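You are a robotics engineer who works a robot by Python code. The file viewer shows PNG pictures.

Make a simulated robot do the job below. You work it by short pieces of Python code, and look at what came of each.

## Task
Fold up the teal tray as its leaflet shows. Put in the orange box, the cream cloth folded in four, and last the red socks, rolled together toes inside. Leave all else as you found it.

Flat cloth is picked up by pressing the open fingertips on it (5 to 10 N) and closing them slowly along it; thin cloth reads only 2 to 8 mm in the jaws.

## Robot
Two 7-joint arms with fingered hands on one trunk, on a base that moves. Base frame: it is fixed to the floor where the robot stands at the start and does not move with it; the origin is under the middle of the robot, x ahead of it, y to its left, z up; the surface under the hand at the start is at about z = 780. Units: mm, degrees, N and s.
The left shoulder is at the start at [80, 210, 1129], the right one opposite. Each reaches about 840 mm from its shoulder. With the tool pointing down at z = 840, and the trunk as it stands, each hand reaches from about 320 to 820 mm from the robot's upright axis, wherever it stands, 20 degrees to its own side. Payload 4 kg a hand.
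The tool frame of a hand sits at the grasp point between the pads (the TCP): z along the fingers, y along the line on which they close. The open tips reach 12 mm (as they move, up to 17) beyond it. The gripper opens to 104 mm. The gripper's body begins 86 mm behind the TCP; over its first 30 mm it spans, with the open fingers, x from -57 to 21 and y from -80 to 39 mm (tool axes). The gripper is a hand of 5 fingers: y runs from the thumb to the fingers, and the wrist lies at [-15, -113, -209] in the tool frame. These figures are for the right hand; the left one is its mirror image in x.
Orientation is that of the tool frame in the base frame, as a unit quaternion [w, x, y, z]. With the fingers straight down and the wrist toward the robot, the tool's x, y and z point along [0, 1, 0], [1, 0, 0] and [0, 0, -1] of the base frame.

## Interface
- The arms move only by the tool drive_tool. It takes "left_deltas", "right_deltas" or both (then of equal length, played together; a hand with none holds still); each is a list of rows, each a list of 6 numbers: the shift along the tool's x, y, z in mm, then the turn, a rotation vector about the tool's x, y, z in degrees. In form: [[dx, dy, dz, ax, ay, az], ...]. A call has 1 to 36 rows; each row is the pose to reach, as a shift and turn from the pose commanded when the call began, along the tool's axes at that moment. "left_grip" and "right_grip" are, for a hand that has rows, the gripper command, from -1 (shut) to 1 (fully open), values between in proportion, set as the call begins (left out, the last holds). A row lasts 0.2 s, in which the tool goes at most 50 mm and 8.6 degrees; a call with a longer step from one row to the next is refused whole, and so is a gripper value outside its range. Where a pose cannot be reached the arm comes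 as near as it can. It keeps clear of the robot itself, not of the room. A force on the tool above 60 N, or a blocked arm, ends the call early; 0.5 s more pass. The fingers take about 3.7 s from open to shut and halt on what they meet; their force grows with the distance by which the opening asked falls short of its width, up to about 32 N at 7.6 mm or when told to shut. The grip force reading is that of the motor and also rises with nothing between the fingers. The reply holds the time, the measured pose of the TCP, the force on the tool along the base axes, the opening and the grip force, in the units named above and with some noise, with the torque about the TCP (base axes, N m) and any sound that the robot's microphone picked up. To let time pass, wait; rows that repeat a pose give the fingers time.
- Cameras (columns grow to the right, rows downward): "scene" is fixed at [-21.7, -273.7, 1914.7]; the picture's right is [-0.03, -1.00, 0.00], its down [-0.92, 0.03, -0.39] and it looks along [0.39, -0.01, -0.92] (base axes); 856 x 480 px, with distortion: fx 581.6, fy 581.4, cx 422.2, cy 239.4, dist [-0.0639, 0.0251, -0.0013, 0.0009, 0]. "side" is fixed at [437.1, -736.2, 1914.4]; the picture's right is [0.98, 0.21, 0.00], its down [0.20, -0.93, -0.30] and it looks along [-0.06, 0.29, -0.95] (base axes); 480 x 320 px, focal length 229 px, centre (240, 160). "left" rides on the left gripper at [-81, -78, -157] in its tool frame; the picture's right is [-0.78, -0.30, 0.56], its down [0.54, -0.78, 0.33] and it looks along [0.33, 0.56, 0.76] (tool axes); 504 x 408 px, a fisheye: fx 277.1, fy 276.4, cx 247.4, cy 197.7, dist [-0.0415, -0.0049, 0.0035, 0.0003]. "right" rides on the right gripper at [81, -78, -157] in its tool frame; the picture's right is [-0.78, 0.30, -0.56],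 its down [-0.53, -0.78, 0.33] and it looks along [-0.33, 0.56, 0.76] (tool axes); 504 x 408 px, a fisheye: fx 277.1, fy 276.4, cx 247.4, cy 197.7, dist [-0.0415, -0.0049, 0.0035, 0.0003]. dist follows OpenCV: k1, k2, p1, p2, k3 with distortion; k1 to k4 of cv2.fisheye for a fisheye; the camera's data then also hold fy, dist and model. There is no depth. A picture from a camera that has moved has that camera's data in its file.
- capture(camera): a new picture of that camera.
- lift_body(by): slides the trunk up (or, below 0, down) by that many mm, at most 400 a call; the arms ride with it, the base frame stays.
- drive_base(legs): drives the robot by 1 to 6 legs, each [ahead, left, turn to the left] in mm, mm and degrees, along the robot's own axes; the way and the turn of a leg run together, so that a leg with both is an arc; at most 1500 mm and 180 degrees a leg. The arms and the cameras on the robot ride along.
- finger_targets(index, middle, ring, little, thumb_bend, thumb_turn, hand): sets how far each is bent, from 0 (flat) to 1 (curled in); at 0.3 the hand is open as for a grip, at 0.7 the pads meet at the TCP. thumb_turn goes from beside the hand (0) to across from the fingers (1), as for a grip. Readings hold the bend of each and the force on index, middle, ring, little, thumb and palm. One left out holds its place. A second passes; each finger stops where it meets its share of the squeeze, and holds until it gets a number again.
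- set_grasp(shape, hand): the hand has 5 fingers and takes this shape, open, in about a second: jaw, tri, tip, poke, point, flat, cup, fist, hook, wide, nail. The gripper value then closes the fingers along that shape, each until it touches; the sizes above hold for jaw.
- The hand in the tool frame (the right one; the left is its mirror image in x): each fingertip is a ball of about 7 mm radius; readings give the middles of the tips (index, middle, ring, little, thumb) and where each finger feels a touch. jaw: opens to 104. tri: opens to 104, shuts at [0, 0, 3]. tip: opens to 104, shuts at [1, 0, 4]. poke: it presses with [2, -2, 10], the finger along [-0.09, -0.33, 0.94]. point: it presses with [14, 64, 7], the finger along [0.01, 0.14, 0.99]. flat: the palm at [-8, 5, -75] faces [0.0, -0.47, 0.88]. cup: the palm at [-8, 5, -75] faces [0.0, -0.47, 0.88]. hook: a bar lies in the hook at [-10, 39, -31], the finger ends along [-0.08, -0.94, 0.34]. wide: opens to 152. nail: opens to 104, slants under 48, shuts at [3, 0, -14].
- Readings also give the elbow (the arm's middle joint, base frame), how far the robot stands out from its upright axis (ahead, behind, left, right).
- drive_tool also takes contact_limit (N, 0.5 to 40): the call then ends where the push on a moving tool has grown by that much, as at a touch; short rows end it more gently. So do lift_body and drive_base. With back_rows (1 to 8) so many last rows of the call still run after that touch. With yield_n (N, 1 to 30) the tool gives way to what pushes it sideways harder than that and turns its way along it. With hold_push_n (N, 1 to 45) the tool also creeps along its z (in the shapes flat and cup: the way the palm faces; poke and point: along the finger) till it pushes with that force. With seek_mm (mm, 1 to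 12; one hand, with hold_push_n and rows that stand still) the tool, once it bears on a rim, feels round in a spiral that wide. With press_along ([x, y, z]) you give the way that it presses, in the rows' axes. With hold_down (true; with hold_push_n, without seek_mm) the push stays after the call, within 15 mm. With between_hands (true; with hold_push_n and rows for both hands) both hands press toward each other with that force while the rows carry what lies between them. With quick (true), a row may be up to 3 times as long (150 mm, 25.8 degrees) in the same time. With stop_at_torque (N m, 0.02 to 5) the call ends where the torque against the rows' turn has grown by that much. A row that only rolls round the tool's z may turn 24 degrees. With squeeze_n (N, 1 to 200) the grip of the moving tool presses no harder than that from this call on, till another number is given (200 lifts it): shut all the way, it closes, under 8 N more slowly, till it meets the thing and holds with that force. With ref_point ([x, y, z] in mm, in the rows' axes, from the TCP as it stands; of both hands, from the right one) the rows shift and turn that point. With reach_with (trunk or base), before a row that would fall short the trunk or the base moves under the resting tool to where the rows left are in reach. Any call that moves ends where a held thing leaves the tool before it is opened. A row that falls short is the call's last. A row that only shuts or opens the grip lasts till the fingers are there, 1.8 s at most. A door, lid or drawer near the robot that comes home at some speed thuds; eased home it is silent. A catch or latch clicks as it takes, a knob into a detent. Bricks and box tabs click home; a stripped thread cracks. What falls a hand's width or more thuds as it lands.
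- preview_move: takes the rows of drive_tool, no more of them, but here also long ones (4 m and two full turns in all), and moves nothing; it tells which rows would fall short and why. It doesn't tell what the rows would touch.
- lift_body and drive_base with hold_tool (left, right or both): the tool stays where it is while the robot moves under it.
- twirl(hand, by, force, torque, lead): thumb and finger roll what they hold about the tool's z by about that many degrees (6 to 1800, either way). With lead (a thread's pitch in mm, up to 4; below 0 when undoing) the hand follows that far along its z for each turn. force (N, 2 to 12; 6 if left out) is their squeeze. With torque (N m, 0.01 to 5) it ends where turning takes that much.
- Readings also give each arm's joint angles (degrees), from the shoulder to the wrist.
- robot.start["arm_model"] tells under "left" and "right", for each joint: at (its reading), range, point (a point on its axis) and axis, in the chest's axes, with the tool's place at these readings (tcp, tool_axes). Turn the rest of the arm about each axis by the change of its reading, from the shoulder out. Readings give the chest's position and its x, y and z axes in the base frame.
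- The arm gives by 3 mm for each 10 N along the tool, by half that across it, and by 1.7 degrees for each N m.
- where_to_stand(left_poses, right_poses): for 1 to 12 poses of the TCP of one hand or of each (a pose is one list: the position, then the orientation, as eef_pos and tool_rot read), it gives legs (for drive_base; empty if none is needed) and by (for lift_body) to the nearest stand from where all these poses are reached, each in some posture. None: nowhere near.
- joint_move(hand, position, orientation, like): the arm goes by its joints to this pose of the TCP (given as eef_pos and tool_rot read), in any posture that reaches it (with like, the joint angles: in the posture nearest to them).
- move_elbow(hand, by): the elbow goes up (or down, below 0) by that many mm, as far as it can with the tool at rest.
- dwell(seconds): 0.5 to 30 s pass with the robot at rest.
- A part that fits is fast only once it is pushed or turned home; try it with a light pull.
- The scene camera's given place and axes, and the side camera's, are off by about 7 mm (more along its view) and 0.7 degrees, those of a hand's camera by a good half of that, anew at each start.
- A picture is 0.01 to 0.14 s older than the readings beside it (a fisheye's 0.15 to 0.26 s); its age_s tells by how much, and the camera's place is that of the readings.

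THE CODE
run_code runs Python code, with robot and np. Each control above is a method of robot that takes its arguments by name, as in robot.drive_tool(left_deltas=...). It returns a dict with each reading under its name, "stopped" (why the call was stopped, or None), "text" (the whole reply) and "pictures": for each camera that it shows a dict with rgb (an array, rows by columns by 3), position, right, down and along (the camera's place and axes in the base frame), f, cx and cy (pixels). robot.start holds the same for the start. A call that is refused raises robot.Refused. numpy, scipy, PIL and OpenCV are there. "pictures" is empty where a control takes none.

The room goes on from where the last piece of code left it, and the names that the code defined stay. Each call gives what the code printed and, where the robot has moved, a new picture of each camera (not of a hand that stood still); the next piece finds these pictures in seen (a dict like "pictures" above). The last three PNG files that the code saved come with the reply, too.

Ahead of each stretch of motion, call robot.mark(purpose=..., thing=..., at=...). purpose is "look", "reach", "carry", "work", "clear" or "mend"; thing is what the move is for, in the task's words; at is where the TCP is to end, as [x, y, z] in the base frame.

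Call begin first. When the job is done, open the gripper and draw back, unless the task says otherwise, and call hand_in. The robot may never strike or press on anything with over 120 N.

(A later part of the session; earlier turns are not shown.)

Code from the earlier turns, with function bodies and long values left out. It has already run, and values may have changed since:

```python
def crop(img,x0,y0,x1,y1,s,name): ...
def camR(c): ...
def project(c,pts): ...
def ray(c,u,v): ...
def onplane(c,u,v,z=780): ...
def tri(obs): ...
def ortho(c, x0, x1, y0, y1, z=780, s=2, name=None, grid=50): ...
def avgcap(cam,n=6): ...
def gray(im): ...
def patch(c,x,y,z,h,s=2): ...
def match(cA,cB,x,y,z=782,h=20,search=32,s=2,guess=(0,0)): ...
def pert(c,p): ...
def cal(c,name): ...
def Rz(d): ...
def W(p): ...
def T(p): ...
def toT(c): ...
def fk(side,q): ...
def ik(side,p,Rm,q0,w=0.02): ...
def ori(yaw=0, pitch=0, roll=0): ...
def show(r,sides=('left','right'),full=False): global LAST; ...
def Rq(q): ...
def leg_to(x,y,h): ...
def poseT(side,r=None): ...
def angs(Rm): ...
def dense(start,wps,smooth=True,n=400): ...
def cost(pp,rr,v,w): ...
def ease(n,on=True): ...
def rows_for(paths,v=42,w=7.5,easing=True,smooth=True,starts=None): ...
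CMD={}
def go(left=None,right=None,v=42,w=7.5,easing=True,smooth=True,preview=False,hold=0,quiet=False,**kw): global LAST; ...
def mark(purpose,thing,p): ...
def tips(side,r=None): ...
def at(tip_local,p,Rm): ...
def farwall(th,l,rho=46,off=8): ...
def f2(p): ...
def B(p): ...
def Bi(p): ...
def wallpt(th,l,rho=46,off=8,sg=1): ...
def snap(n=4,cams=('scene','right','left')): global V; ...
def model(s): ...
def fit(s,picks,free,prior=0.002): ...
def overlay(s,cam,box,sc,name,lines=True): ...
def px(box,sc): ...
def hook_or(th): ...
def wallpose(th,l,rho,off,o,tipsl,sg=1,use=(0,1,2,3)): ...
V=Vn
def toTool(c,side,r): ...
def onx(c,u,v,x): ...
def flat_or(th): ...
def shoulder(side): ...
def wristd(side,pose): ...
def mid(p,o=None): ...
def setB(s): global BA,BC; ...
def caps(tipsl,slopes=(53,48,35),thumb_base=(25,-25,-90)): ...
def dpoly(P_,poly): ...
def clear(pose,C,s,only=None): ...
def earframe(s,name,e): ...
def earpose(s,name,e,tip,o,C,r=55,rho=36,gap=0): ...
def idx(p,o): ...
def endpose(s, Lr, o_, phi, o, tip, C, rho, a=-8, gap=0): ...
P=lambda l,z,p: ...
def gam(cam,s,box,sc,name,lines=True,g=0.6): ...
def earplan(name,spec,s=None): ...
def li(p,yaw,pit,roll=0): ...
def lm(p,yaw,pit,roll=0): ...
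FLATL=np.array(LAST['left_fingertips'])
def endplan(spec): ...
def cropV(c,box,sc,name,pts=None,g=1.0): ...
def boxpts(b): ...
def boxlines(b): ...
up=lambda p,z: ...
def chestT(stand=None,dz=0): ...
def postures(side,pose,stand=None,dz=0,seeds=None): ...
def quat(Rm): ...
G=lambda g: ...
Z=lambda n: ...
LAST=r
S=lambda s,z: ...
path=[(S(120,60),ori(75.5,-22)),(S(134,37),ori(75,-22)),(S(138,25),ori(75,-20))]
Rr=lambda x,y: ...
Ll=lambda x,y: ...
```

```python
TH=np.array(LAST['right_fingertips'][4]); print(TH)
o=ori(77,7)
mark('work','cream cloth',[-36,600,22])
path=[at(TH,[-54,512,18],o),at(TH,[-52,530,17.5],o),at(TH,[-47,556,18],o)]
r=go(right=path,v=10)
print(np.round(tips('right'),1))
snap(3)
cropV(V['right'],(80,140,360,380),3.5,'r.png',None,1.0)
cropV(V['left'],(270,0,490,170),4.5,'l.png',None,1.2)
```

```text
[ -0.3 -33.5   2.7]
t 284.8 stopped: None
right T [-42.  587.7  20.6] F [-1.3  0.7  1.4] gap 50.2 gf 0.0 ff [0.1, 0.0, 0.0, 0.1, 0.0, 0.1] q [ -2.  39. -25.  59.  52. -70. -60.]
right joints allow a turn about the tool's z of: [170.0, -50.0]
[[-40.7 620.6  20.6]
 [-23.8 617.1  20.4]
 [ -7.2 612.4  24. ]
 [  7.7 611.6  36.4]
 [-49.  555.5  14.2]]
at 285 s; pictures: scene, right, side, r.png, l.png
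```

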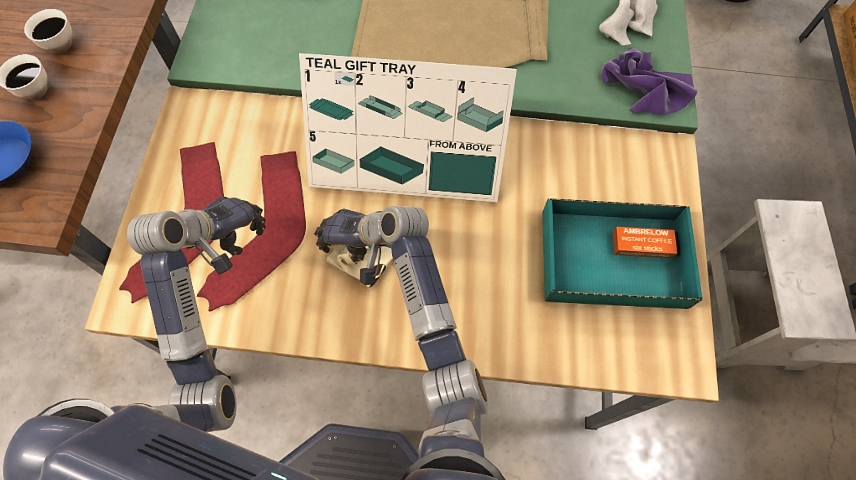

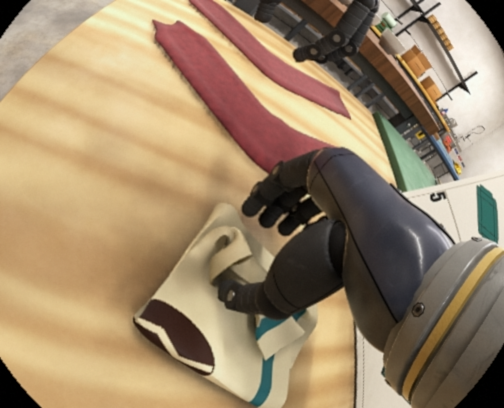

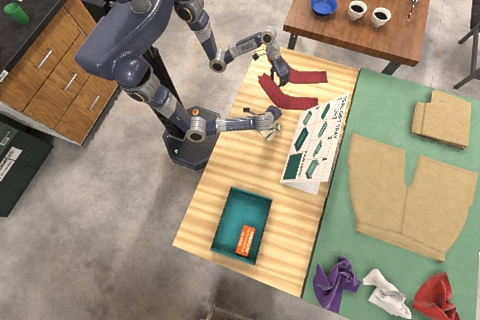

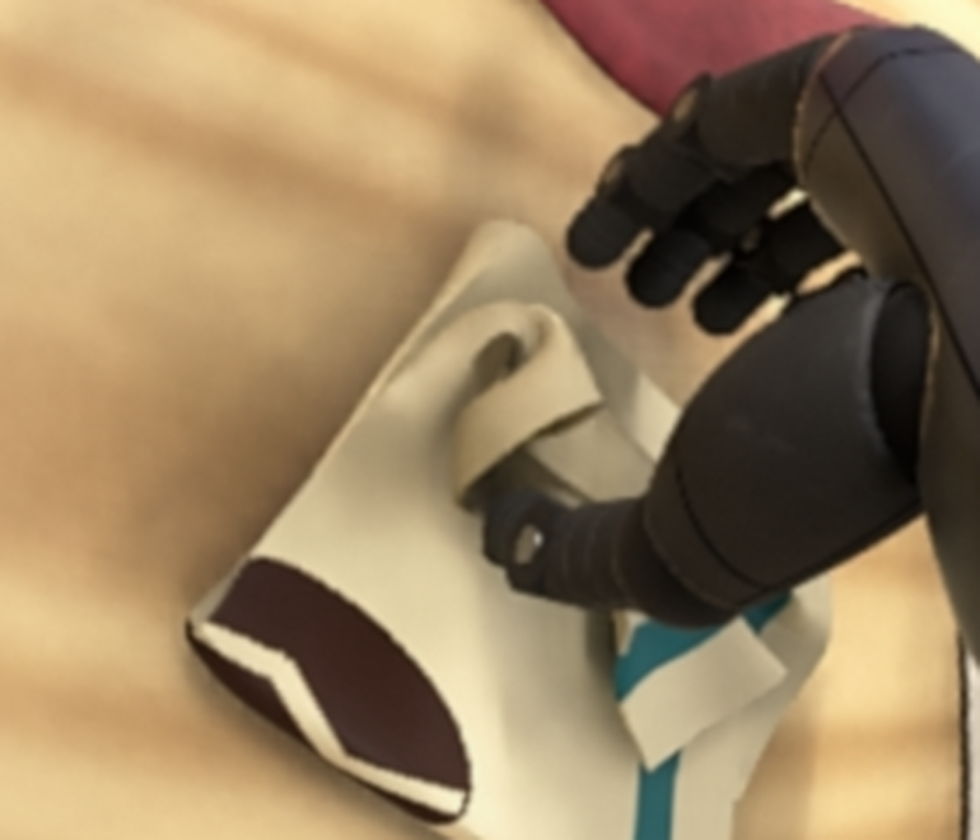

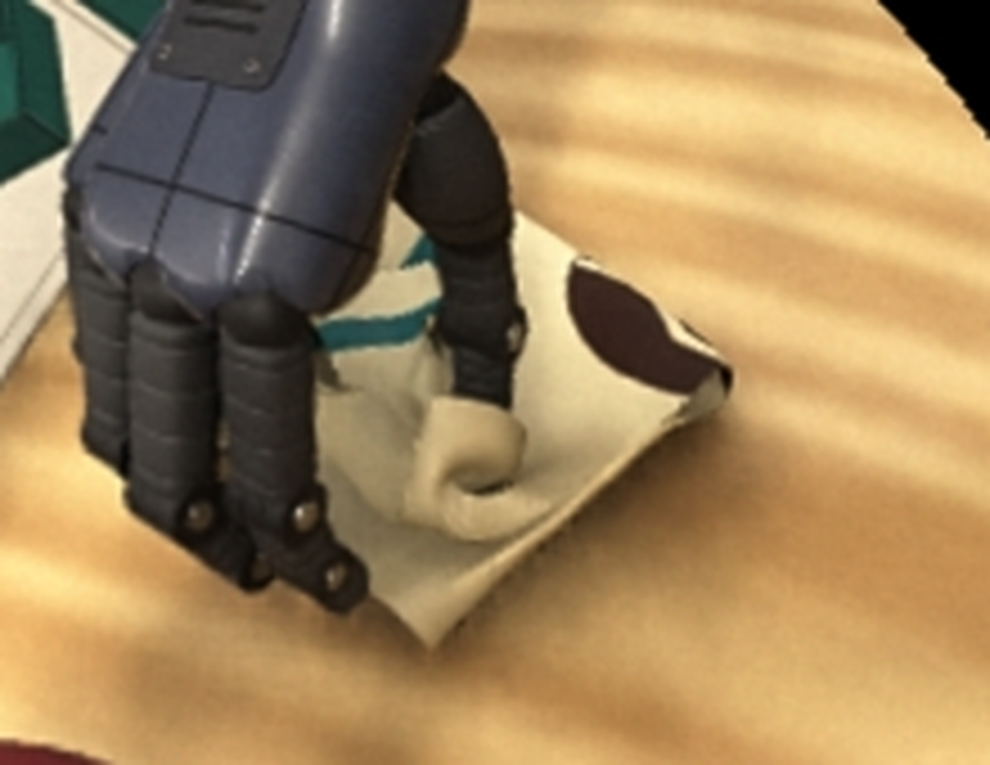

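```python
Rr=lambda x,y:(V['right'],80+x/3.5-.5,140+y/3.5-.5); Ll=lambda x,y:(V['left'],270+x/4.5-.5,y/4.5-.5)
for n,a,b in [('fold near',(190,630),(732,378)),('left near corner',(505,222),(432,648)),('logo end',(462,818),(578,258)),('kink',(525,345),(450,495)),('mouth',(600,403),(432,398))]:
    print(n,tri([Rr(*a),Ll(*b)]))
print(onplane(*Ll(520,212),14))
ortho(V['right'],-140,80,440,660,12,4,'o1.png',20)
ortho(V['left'],-140,80,440,660,12,4,'o2.png',20)
print(FLATL)
```

```text
fold near (array([-109.13837492,  522.81856779,   15.97464893]), [0.9617680533789233, 0.9617680533789237])
left near corner (array([-61.61670868, 621.60785526,  10.39436808]), [3.426870873697609, 3.426870873697582])
logo end (array([-59.0015199 , 498.20943787,  19.46912741]), [0.29559147483829795, 0.29559147483829934])
kink (array([-57.21603242, 588.67535852,  23.0744764 ]), [0.28158290218242293, 0.2815829021824097])
mouth (array([-50.36343812, 573.90140088,  39.52411379]), [0.18744769978819095, 0.1874476997881842])
[-33.75179204 478.87424162  14.        ]
[[-11.4  95.9 -24.8]
 [ 10.1 106.1 -19.7]
 [ 32.8  97.4 -22.6]
 [ 55.   76.8 -37.5]
 [-39.8  56.8 -47. ]]
at 285 s; pictures: o1.png, o2.png
```

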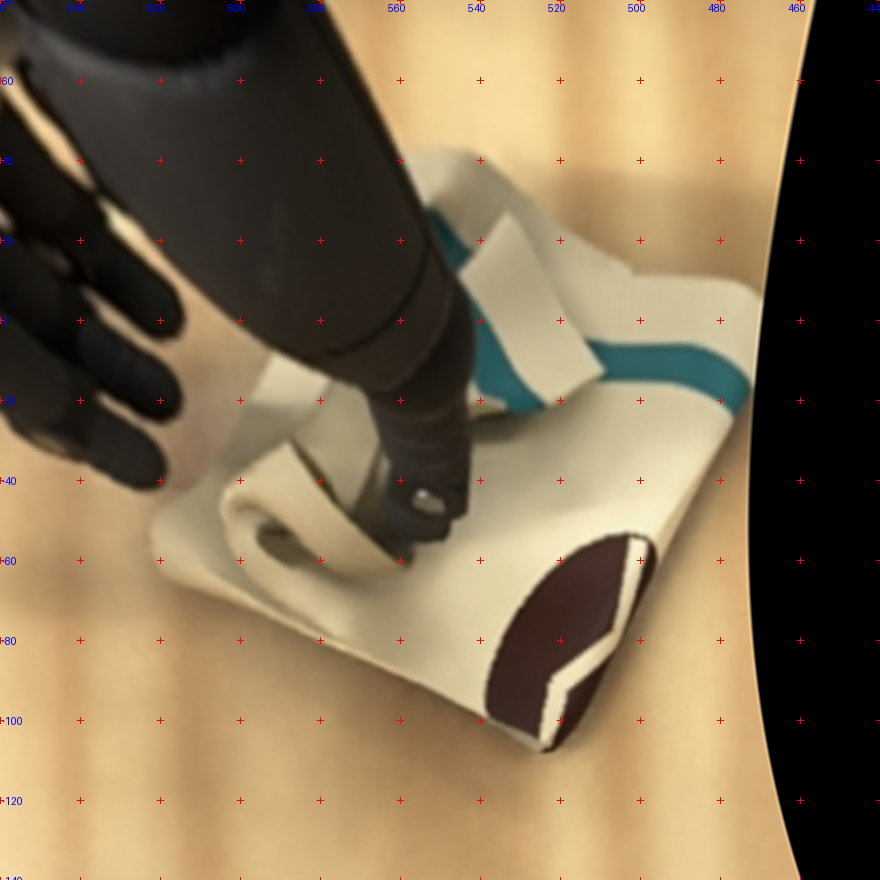

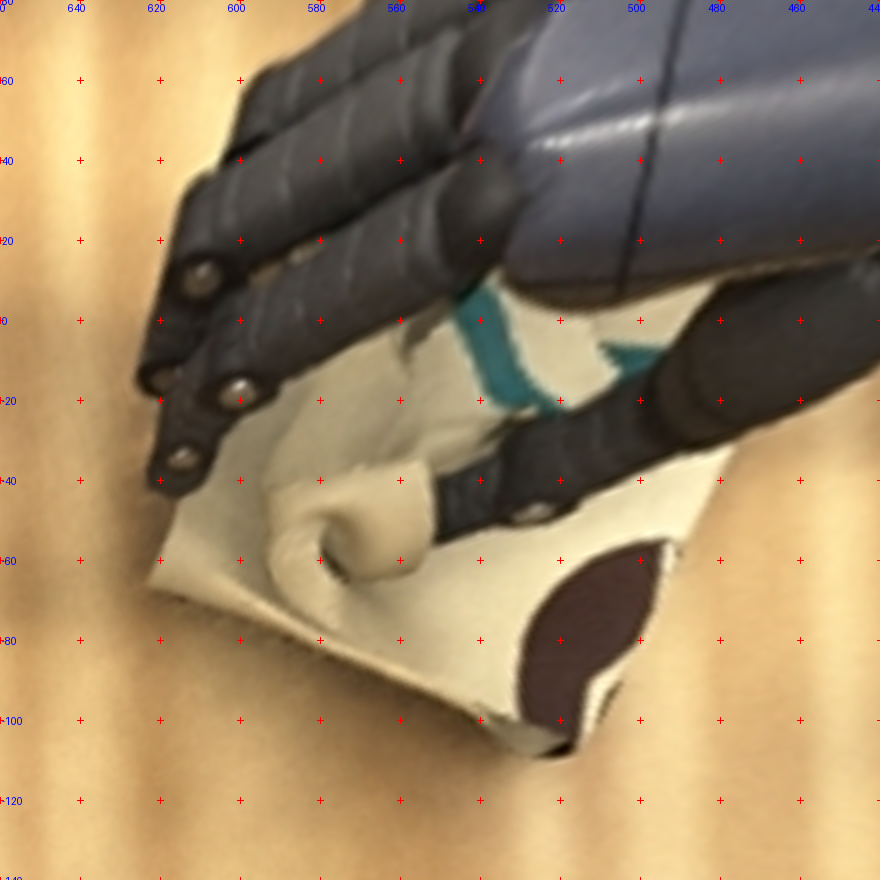

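```python
u2=np.array([0.455,0.89,0]); n2=np.array([0.89,-0.455,0]); F0=np.array([-57,493,0.])
S2=lambda s,n,z: F0+u2*s+n2*n+[0,0,z]
p,Rm=poseT('right')
mark('reach','cream cloth',S2(8,-3,15))
path=[(p+[-3,-8,10],ori(76,7)),(p+[-6,-18,36],ori(74,7)),(S2(40,-3,62),ori(68,5)),(S2(10,-3,52),ori(63,4)),(S2(8,-3,38),ori(63,4))]
r=go(right=path,v=22,right_grip=G(23),hold=1)
print(np.round(tips('right'),1))
snap(4)
cropV(V['right'],(110,110,370,370),3.5,'r.png',None,1.0)
cropV(V['left'],(290,0,490,170),4.5,'l.png',None,1.2)
ortho(V['right'],-140,80,440,660,12,4,'o1.png',20)
```

```text
t 287.0 stopped: None
right T [-57.6 501.1  34. ] F [0.2 0.4 0.3] gap 21.8 gf 0.1 ff [0.0, 0.1, 0.0, 0.0, 0.0, 0.0] q [ 10.  29. -25.  77.  43. -76. -49.]
right joints allow a turn about the tool's z of: [210.0, -100.0]
[[-54.2 519.2  31.1]
 [-39.4 511.9  31. ]
 [-24.1 504.8  34.9]
 [-10.7 499.8  47.1]
 [-66.7 483.4  30. ]]
at 287 s; pictures: scene, right, side, r.png, l.png, o1.png
```

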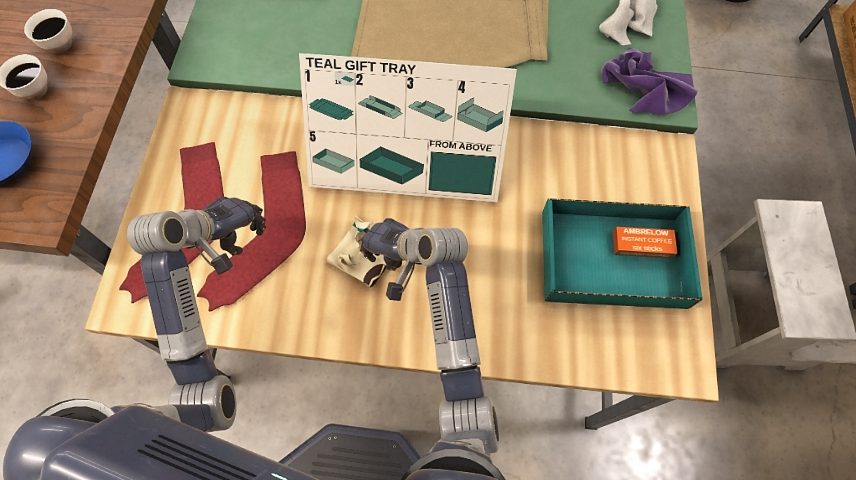

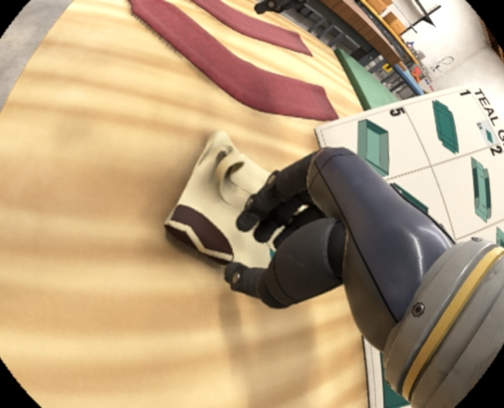

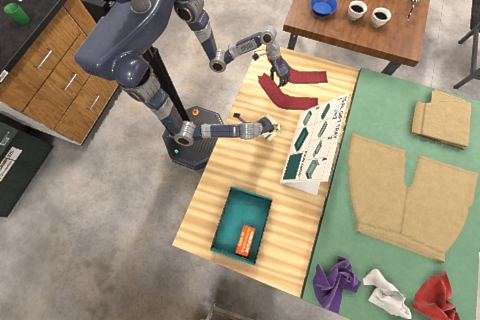

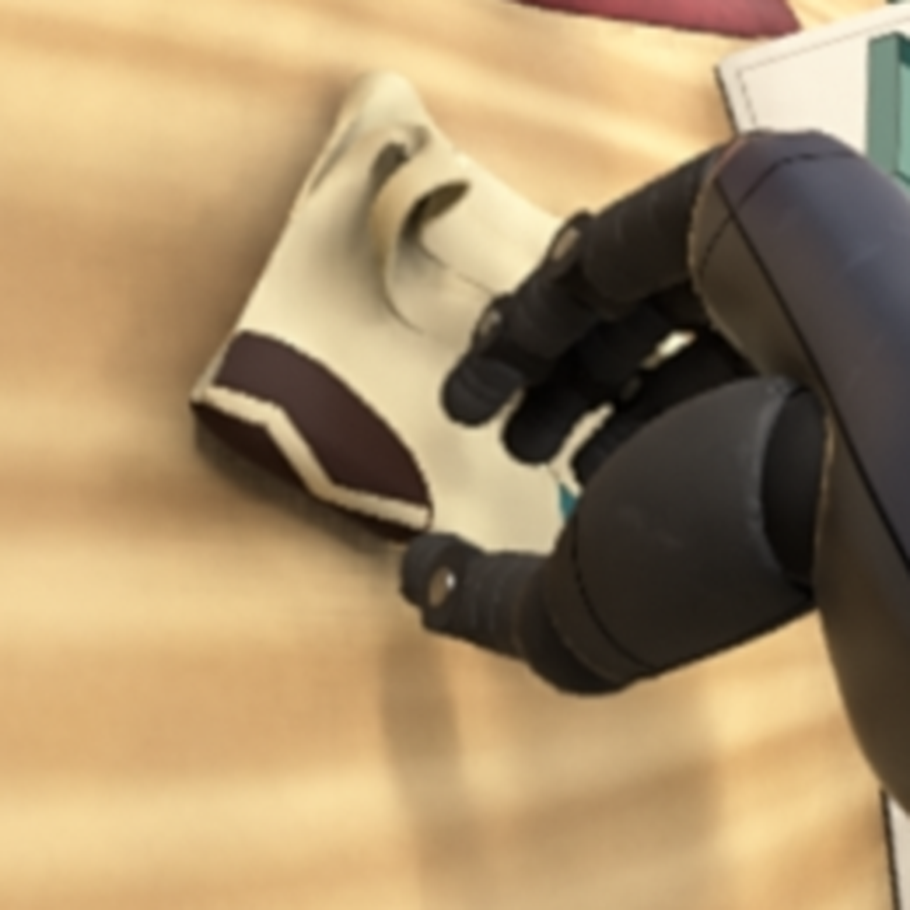

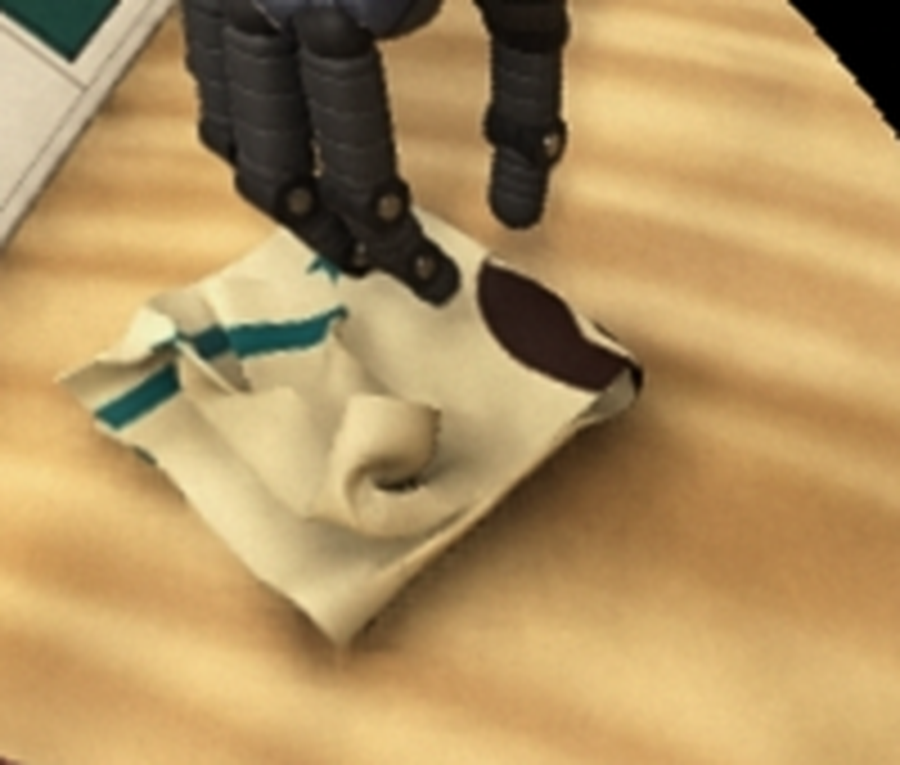

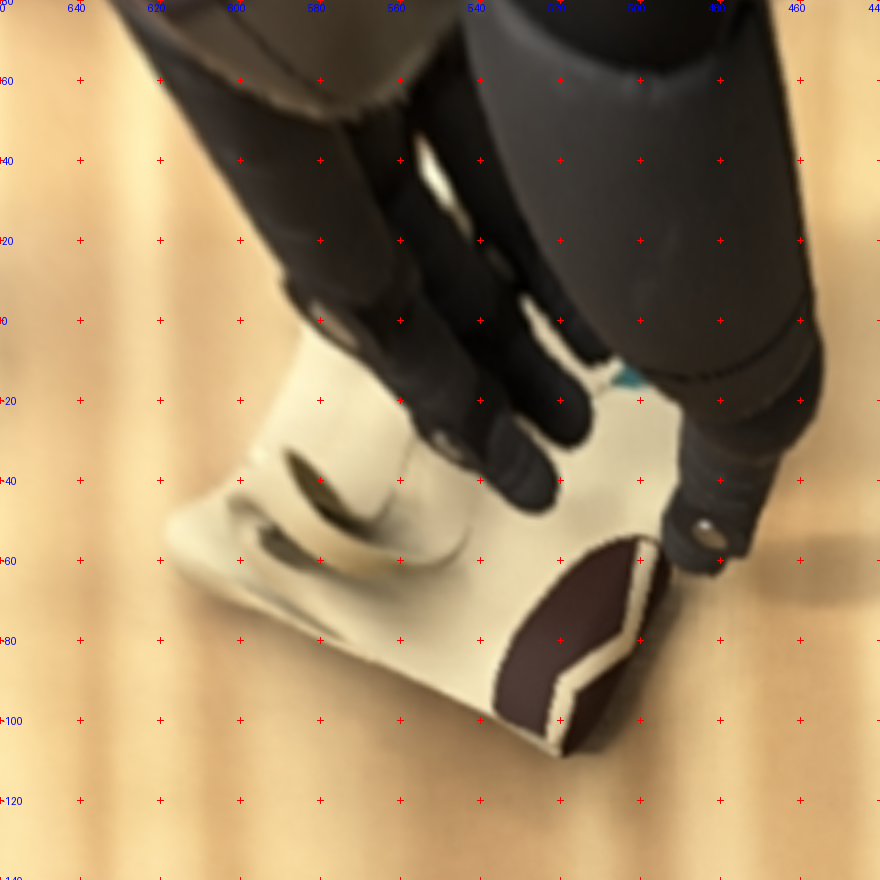

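```python
oF=ori(63,1.5)
r=go(right=[(S2(7,-3,26),oF),(S2(7,-3,18),oF)],v=12)
r=robot.drive_tool(right_deltas=Z(4),hold_push_n=11); CMD.pop('right',None); show(r,('right',))
print(np.round(tips('right'),1), angs(poseT('right')[1]))
snap(3)
cropV(V['right'],(140,150,340,330),4.5,'r.png',None,1.0)
```

```text
t 287.8 stopped: None
right T [-57.4 500.1  14.8] F [-0.8  1.1  0.4] gap 21.8 gf 0.0 ff [0.1, 0.1, 0.1, 0.1, 0.0, 0.0] q [ 10.  29. -26.  74.  41. -74. -49.]
right joints allow a turn about the tool's z of: [190.0, -90.0]
t 288.9 stopped: None
right T [-56.8 501.5  13.1] F [-2.8  0.3 11.2] gap 21.8 gf 0.1 ff [0.1, 0.0, 0.0, 0.1, 1.1, 0.0] q [  9.  29. -26.  74.  41. -74. -50.]
right joints allow a turn about the tool's z of: [190.0, -80.0]
[[-54.1 520.    9.5]
 [-38.8 512.   10.8]
 [-23.4 505.2  13.7]
 [ -9.9 500.5  26. ]
 [-66.  483.7   9.7]] [63.1868261   1.92061022  0.00343831]
at 289 s; pictures: scene, right, side, r.png
```

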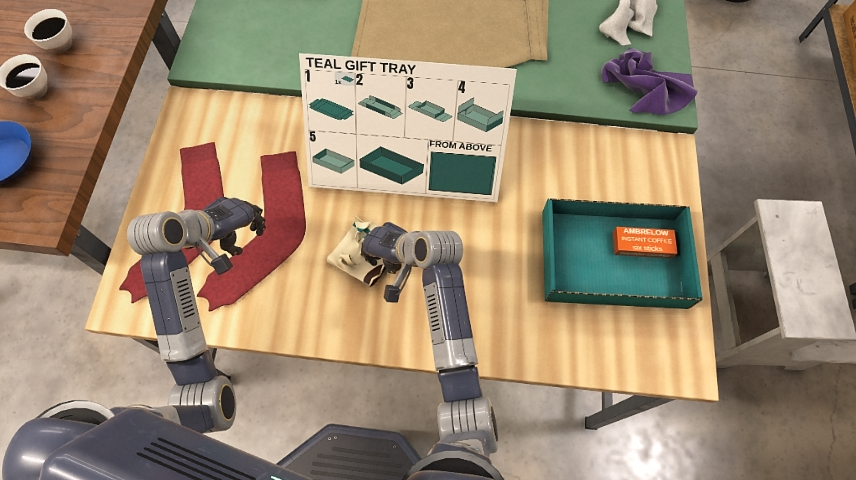

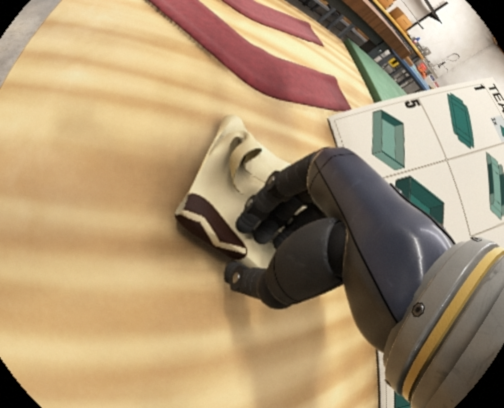

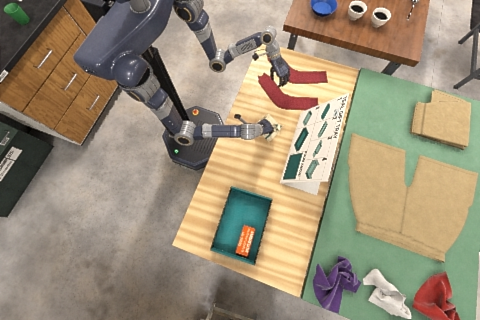

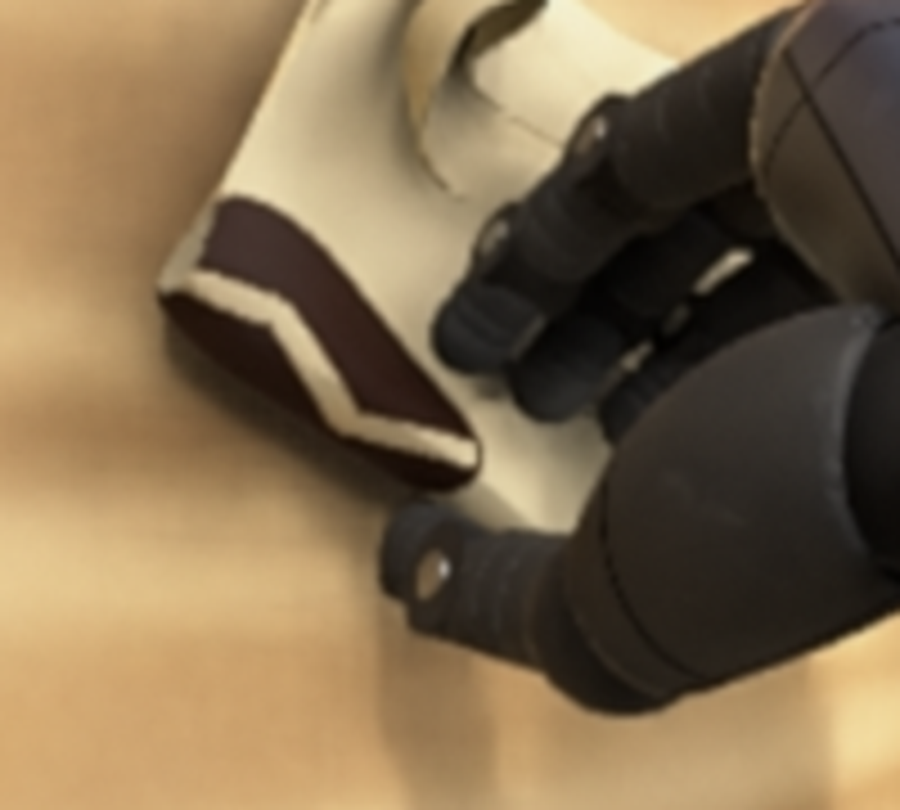

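```python
mark('work','cream cloth',S2(7,-3,13))
r=robot.drive_tool(right_deltas=[[0,0,0,-1.0,0,0]]*7,hold_push_n=10,right_grip=-1,squeeze_n=7); show(r,('right',))
print(np.round(tips('right'),1), angs(poseT('right')[1]))
snap(4)
cropV(V['right'],(140,110,340,330),4.2,'r.png',None,1.0)
cropV(V['left'],(290,0,490,170),4.5,'l.png',None,1.2)
ortho(V['scene'],-140,80,440,660,12,4,'o1.png',20)
for yaw in(-90,-105,-117):
  for s in(40,130):
    P=at(FLATL[1],S2(s,-15,12),ori(yaw,-8))
    print(yaw,s,np.round(P[0]),round(wristd('left',P)),postures('left',P,seeds=[LAST['left_joint angles']]))
print(LAST['left_joint angles'])
```

```text
t 290.5 stopped: None
right T [-56.5 501.8  13.6] F [-0.9  1.3  9.6] gap 0.3 gf 6.7 ff [0.1, 0.1, 0.0, 0.1, 0.0, 0.0] q [ 10.  28. -25.  74.  42. -73. -51.]
right joints allow a turn about the tool's z of: [190.0, -90.0]
[[-57.6 513.   10.5]
 [-43.8 503.5  10.2]
 [-30.5 490.4  13.7]
 [-16.5 485.9  27.6]
 [-59.1 494.1  10.2]] [63.18538796  2.86340149  0.05984723]
-90 40 [-62. 643.   7.] 496 [(array([ -5.,  37.,   2.,  61.,  28., -96., -83.]), np.float64(0.0), 19, array([-341.,  743.,  168.]))]
-90 130 [-21. 723.   7.] 535 [(array([  4.,  46.,   4.,  47.,  26., -96., -95.]), np.float64(0.0), 19, array([-303.,  771.,  196.]))]
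-105 40 [-34. 642.   7.] 542 [(array([ -5.,  47.,   1.,  44.,  27., -97., -99.]), np.float64(0.0), 18, array([-297.,  740.,  203.]))]
-105 130 [  7. 722.   7.] 580 [(array([   3.,   59.,    5.,   23.,   23.,  -93., -111.]), np.float64(0.0), 21, array([-256.,  771.,  250.]))]
-117 40 [-12. 636.   7.] 578 [(array([  -6.,   58.,    3.,   25.,   24.,  -94., -112.]), np.float64(0.0), 21, array([-260.,  730.,  246.]))]
-117 130 [ 29. 716.   7.] 614 [(array([   2.,   71.,    9.,    2.,   16.,  -86., -124.]), np.float64(8.6), 0, array([-227.,  766.,  303.]))]
[1.5, 24.7, 13.9, 97.4, 19.3, -94.0, -38.9]
at 291 s; pictures: scene, right, side, r.png, l.png, o1.png
```

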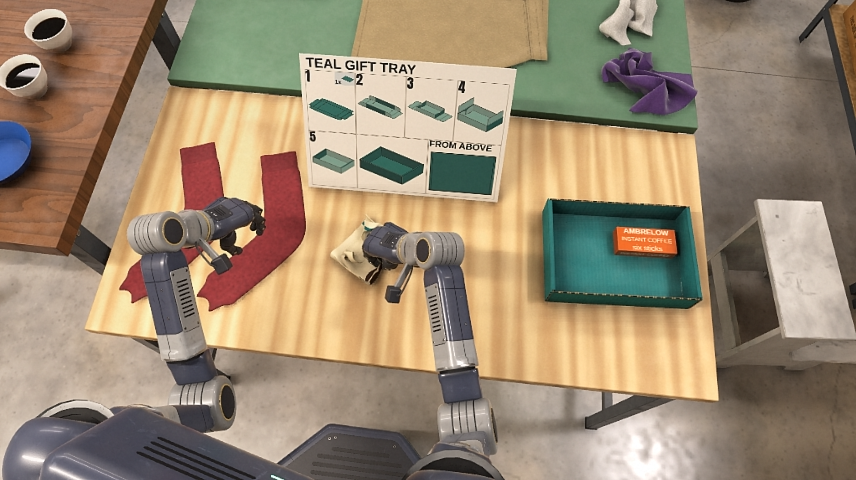

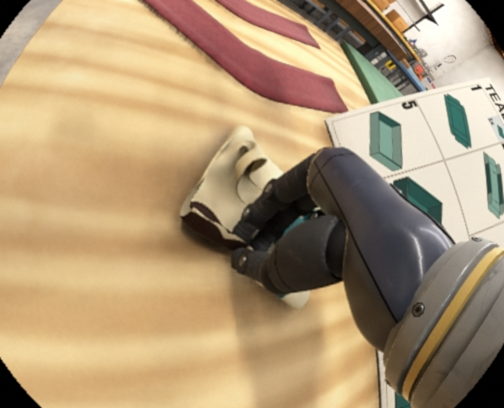

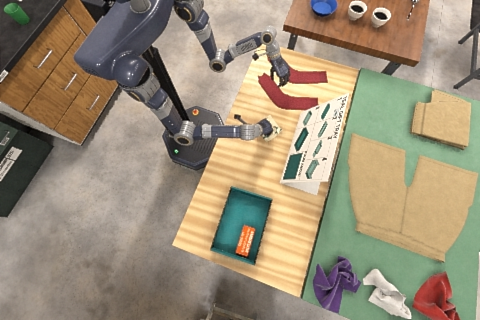

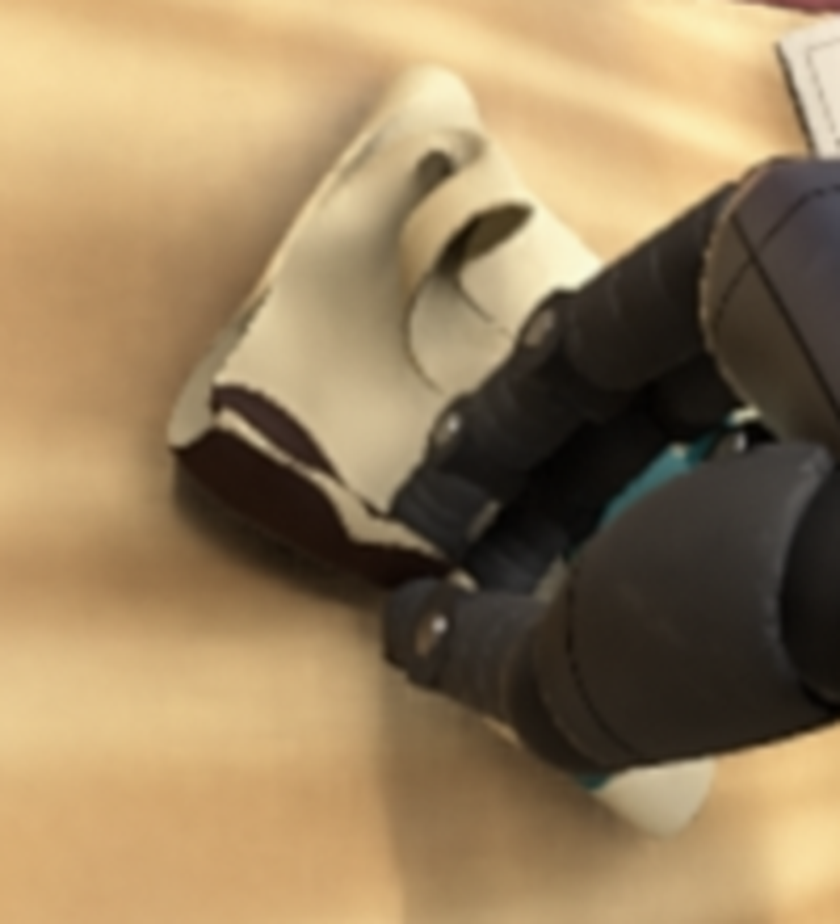

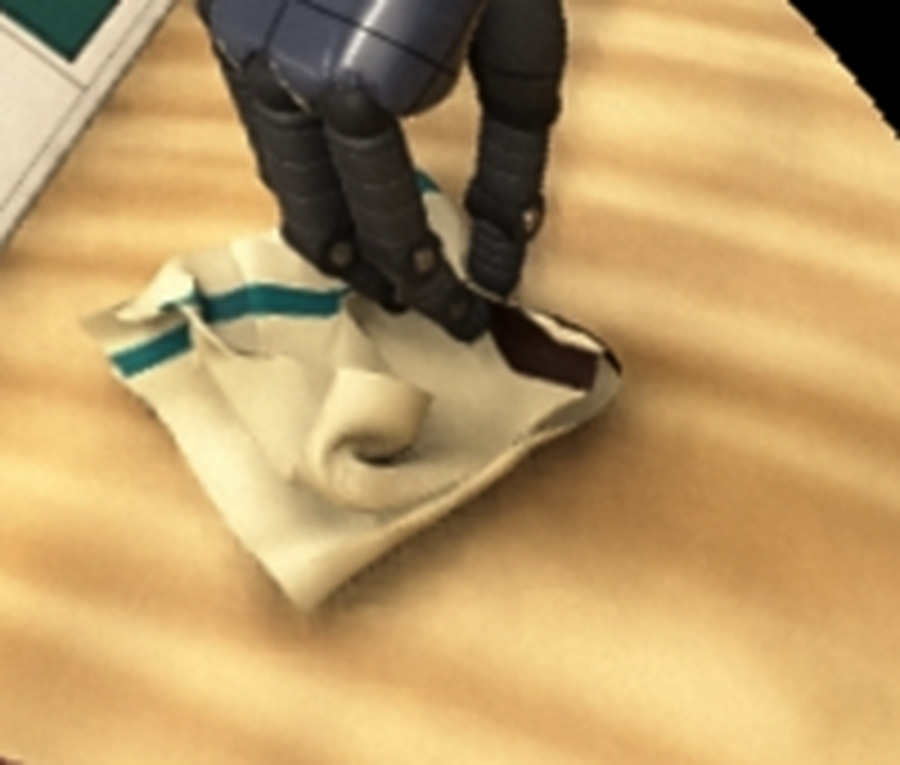

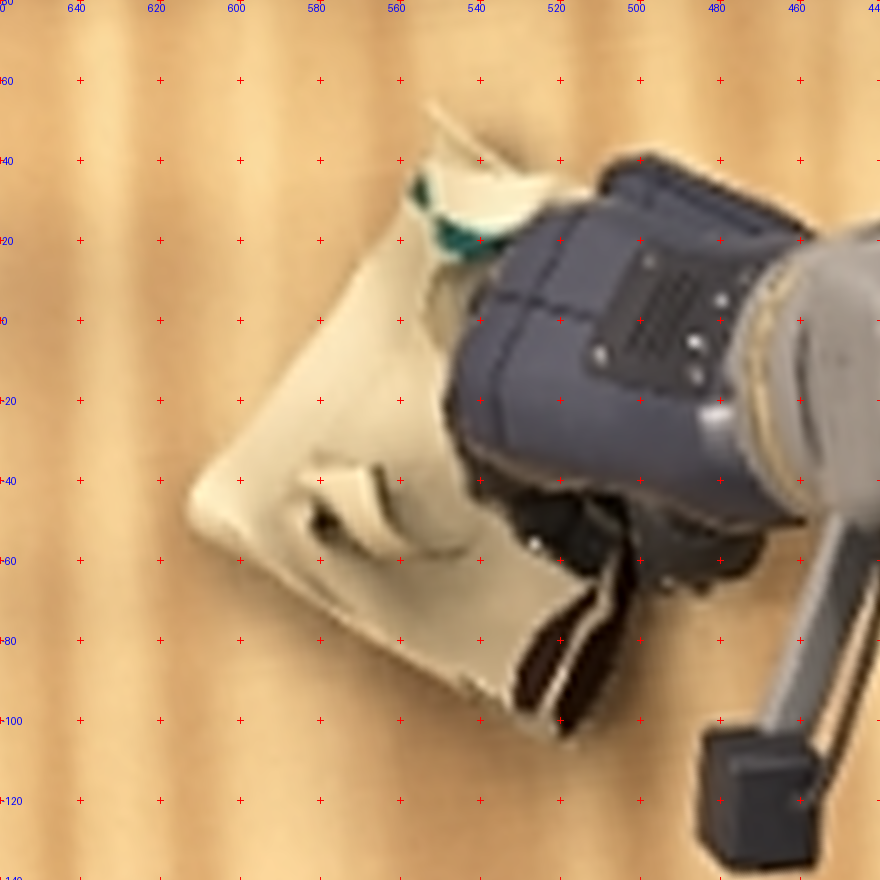

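```python
r=robot.dwell(seconds=0.5) if False else LAST
print(LAST['t'])
u3=np.array([0.52,0.854,0]); n3=np.array([0.854,-0.52,0]); F3=np.array([-56.5,501.8,0.])
S3=lambda s,n,z: F3+u3*s+n3*n+[0,0,z]
mark('mend','cream cloth',at(FLATL[1],S3(44,3,12),ori(-107,0))[0])
r=robot.set_grasp(shape='flat',hand='left'); show(r,('left',))
print(np.round(r['left_fingertips'],1), r['left_finger bends'] if 'left_finger bends' in r else [k for k in r if 'left' in k])
FL=np.array(r['left_fingertips']); THR=np.array(r['right_fingertips'][4]); pth=tips('right')[4]
CMD.pop('right',None)
oL=ori(-107,0)
Lp=[at(FL[1],[20,640,100],ori(-65,0)),at(FL[1],S3(62,3,72),ori(-100,0)),at(FL[1],S3(48,3,52),oL)]
Rp=[at(THR,pth+[0,0,3],ori(63,8)),at(THR,pth+[0,0,4],ori(63,18)),at(THR,pth+[0,0,4.5],ori(63,25))]
go(left=Lp,right=Rp,preview=True)
```

```text
290.5
t 291.4 stopped: None
left T [-70.3 761.4 101.8] F [ 1.1 -0.4  3.6] gap 96.0 gf 0.0 ff [0.0, 0.0, 0.0, 0.1, 0.0, 0.0] q [  2.  25.  14.  97.  19. -94. -39.]
[[-11.1  94.6 -21.3]
 [ 10.2 103.2 -17.4]
 [ 32.7  90.3 -16.6]
 [ 53.3  70.7 -30.9]
 [-45.8  53.1 -45.1]] ['left_eef_pos', 'left_tool_rot', 'left_ft_force', 'left_wrist_torque', 'left_finger_gap', 'left_grip_force', 'left_shape', 'left_bend', 'left_finger forces', 'left_fingertips', 'left_joint angles', 'left_elbow', 'trunk travel left (down, up)']
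12 rows; every row is in reach
left fingertips at the last pose, as now bent (base frame): [[441.0, -154.0, 833.0], [456.0, -171.0, 828.0], [481.0, -169.0, 828.0], [509.0, -161.0, 842.0], [426.0, -102.0, 856.0]]
right fingertips at the last pose, as now bent (base frame): [[421.0, -199.0, 796.0], [433.0, -210.0, 795.0], [444.0, -225.0, 796.0], [453.0, -236.0, 809.0], [417.0, -216.0, 789.0]]
at 291 s; pictures: scene, left, side
```

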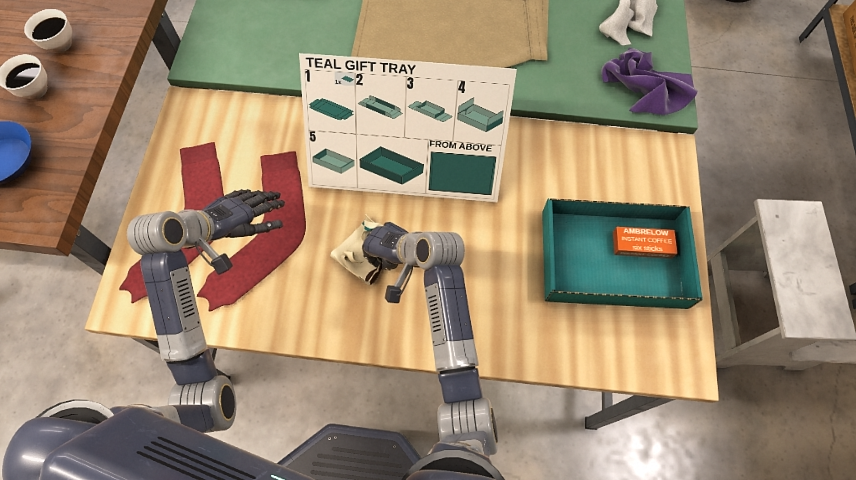

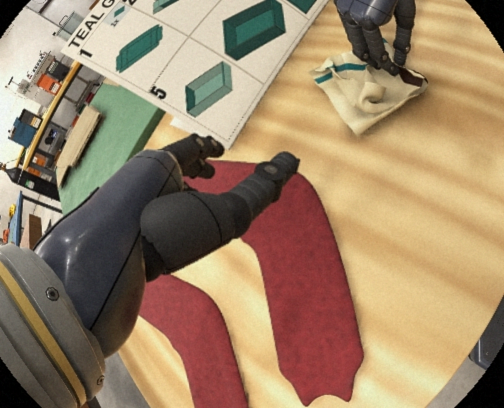

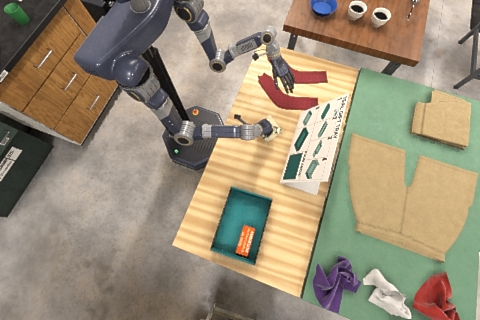

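```python
FL=FLATL
Lp=[at(FL[1],[20,640,100],ori(-65,0)),at(FL[1],S3(62,3,72),ori(-100,0)),at(FL[1],S3(48,3,50),oL)]
Rp=[at(THR,pth+[0,0,3],ori(63,8)),at(THR,pth+[0,0,5],ori(63,18)),at(THR,pth+[0,0,5.5],ori(63,25))]
r=go(left=Lp,right=Rp,right_grip=-1,squeeze_n=20)
print(np.round(tips('left'),1));print(np.round(tips('right'),1)); print(r['left_fingertips'])
snap(4)
cropV(V['right'],(140,110,360,330),4.2,'r.png',None,1.0)
cropV(V['left'],(130,40,400,260),3.6,'l.png',None,1.2)
ortho(V['scene'],-140,80,440,660,12,4,'o1.png',20)
```

```text
t 294.3 stopped: None
left T [ -7.8 646.9  26.2] F [-1.8  2.2  2.7] gap 96.0 gf 0.1 ff [0.1, 0.0, 0.0, 0.0, 0.1, 0.0] q [  -1.   57.    1.   29.   35.  -96. -106.]
right T [-58.3 498.5  16.9] F [-0.4  2.5 -2.2] gap 0.4 gf 20.0 ff [0.0, 0.0, 0.1, 0.1, 0.0, 0.1] q [ 15.  19. -18.  74.  63. -66. -73.]
left joints allow a turn about the tool's z of: [10.0, -220.0]
right joints allow a turn about the tool's z of: [230.0, -130.0]
[[-46.7 558.4  50.8]
 [-28.8 542.4  45.3]
 [ -5.5 544.9  50.4]
 [ 22.4 557.7  63.7]
 [-62.1 604.4  73.3]]
[[-60.5 509.8  17.3]
 [-44.7 502.6  15.8]
 [-32.4 486.9  17.3]
 [-20.7 477.6  31. ]
 [-59.6 493.8  12.3]]
[[-11.2, 96.0, -24.4], [10.6, 106.0, -18.9], [32.1, 96.8, -24.0], [55.0, 76.4, -37.4], [-39.5, 56.6, -46.9]]
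at 294 s; pictures: scene, right, left, side, r.png, l.png, o1.png
```

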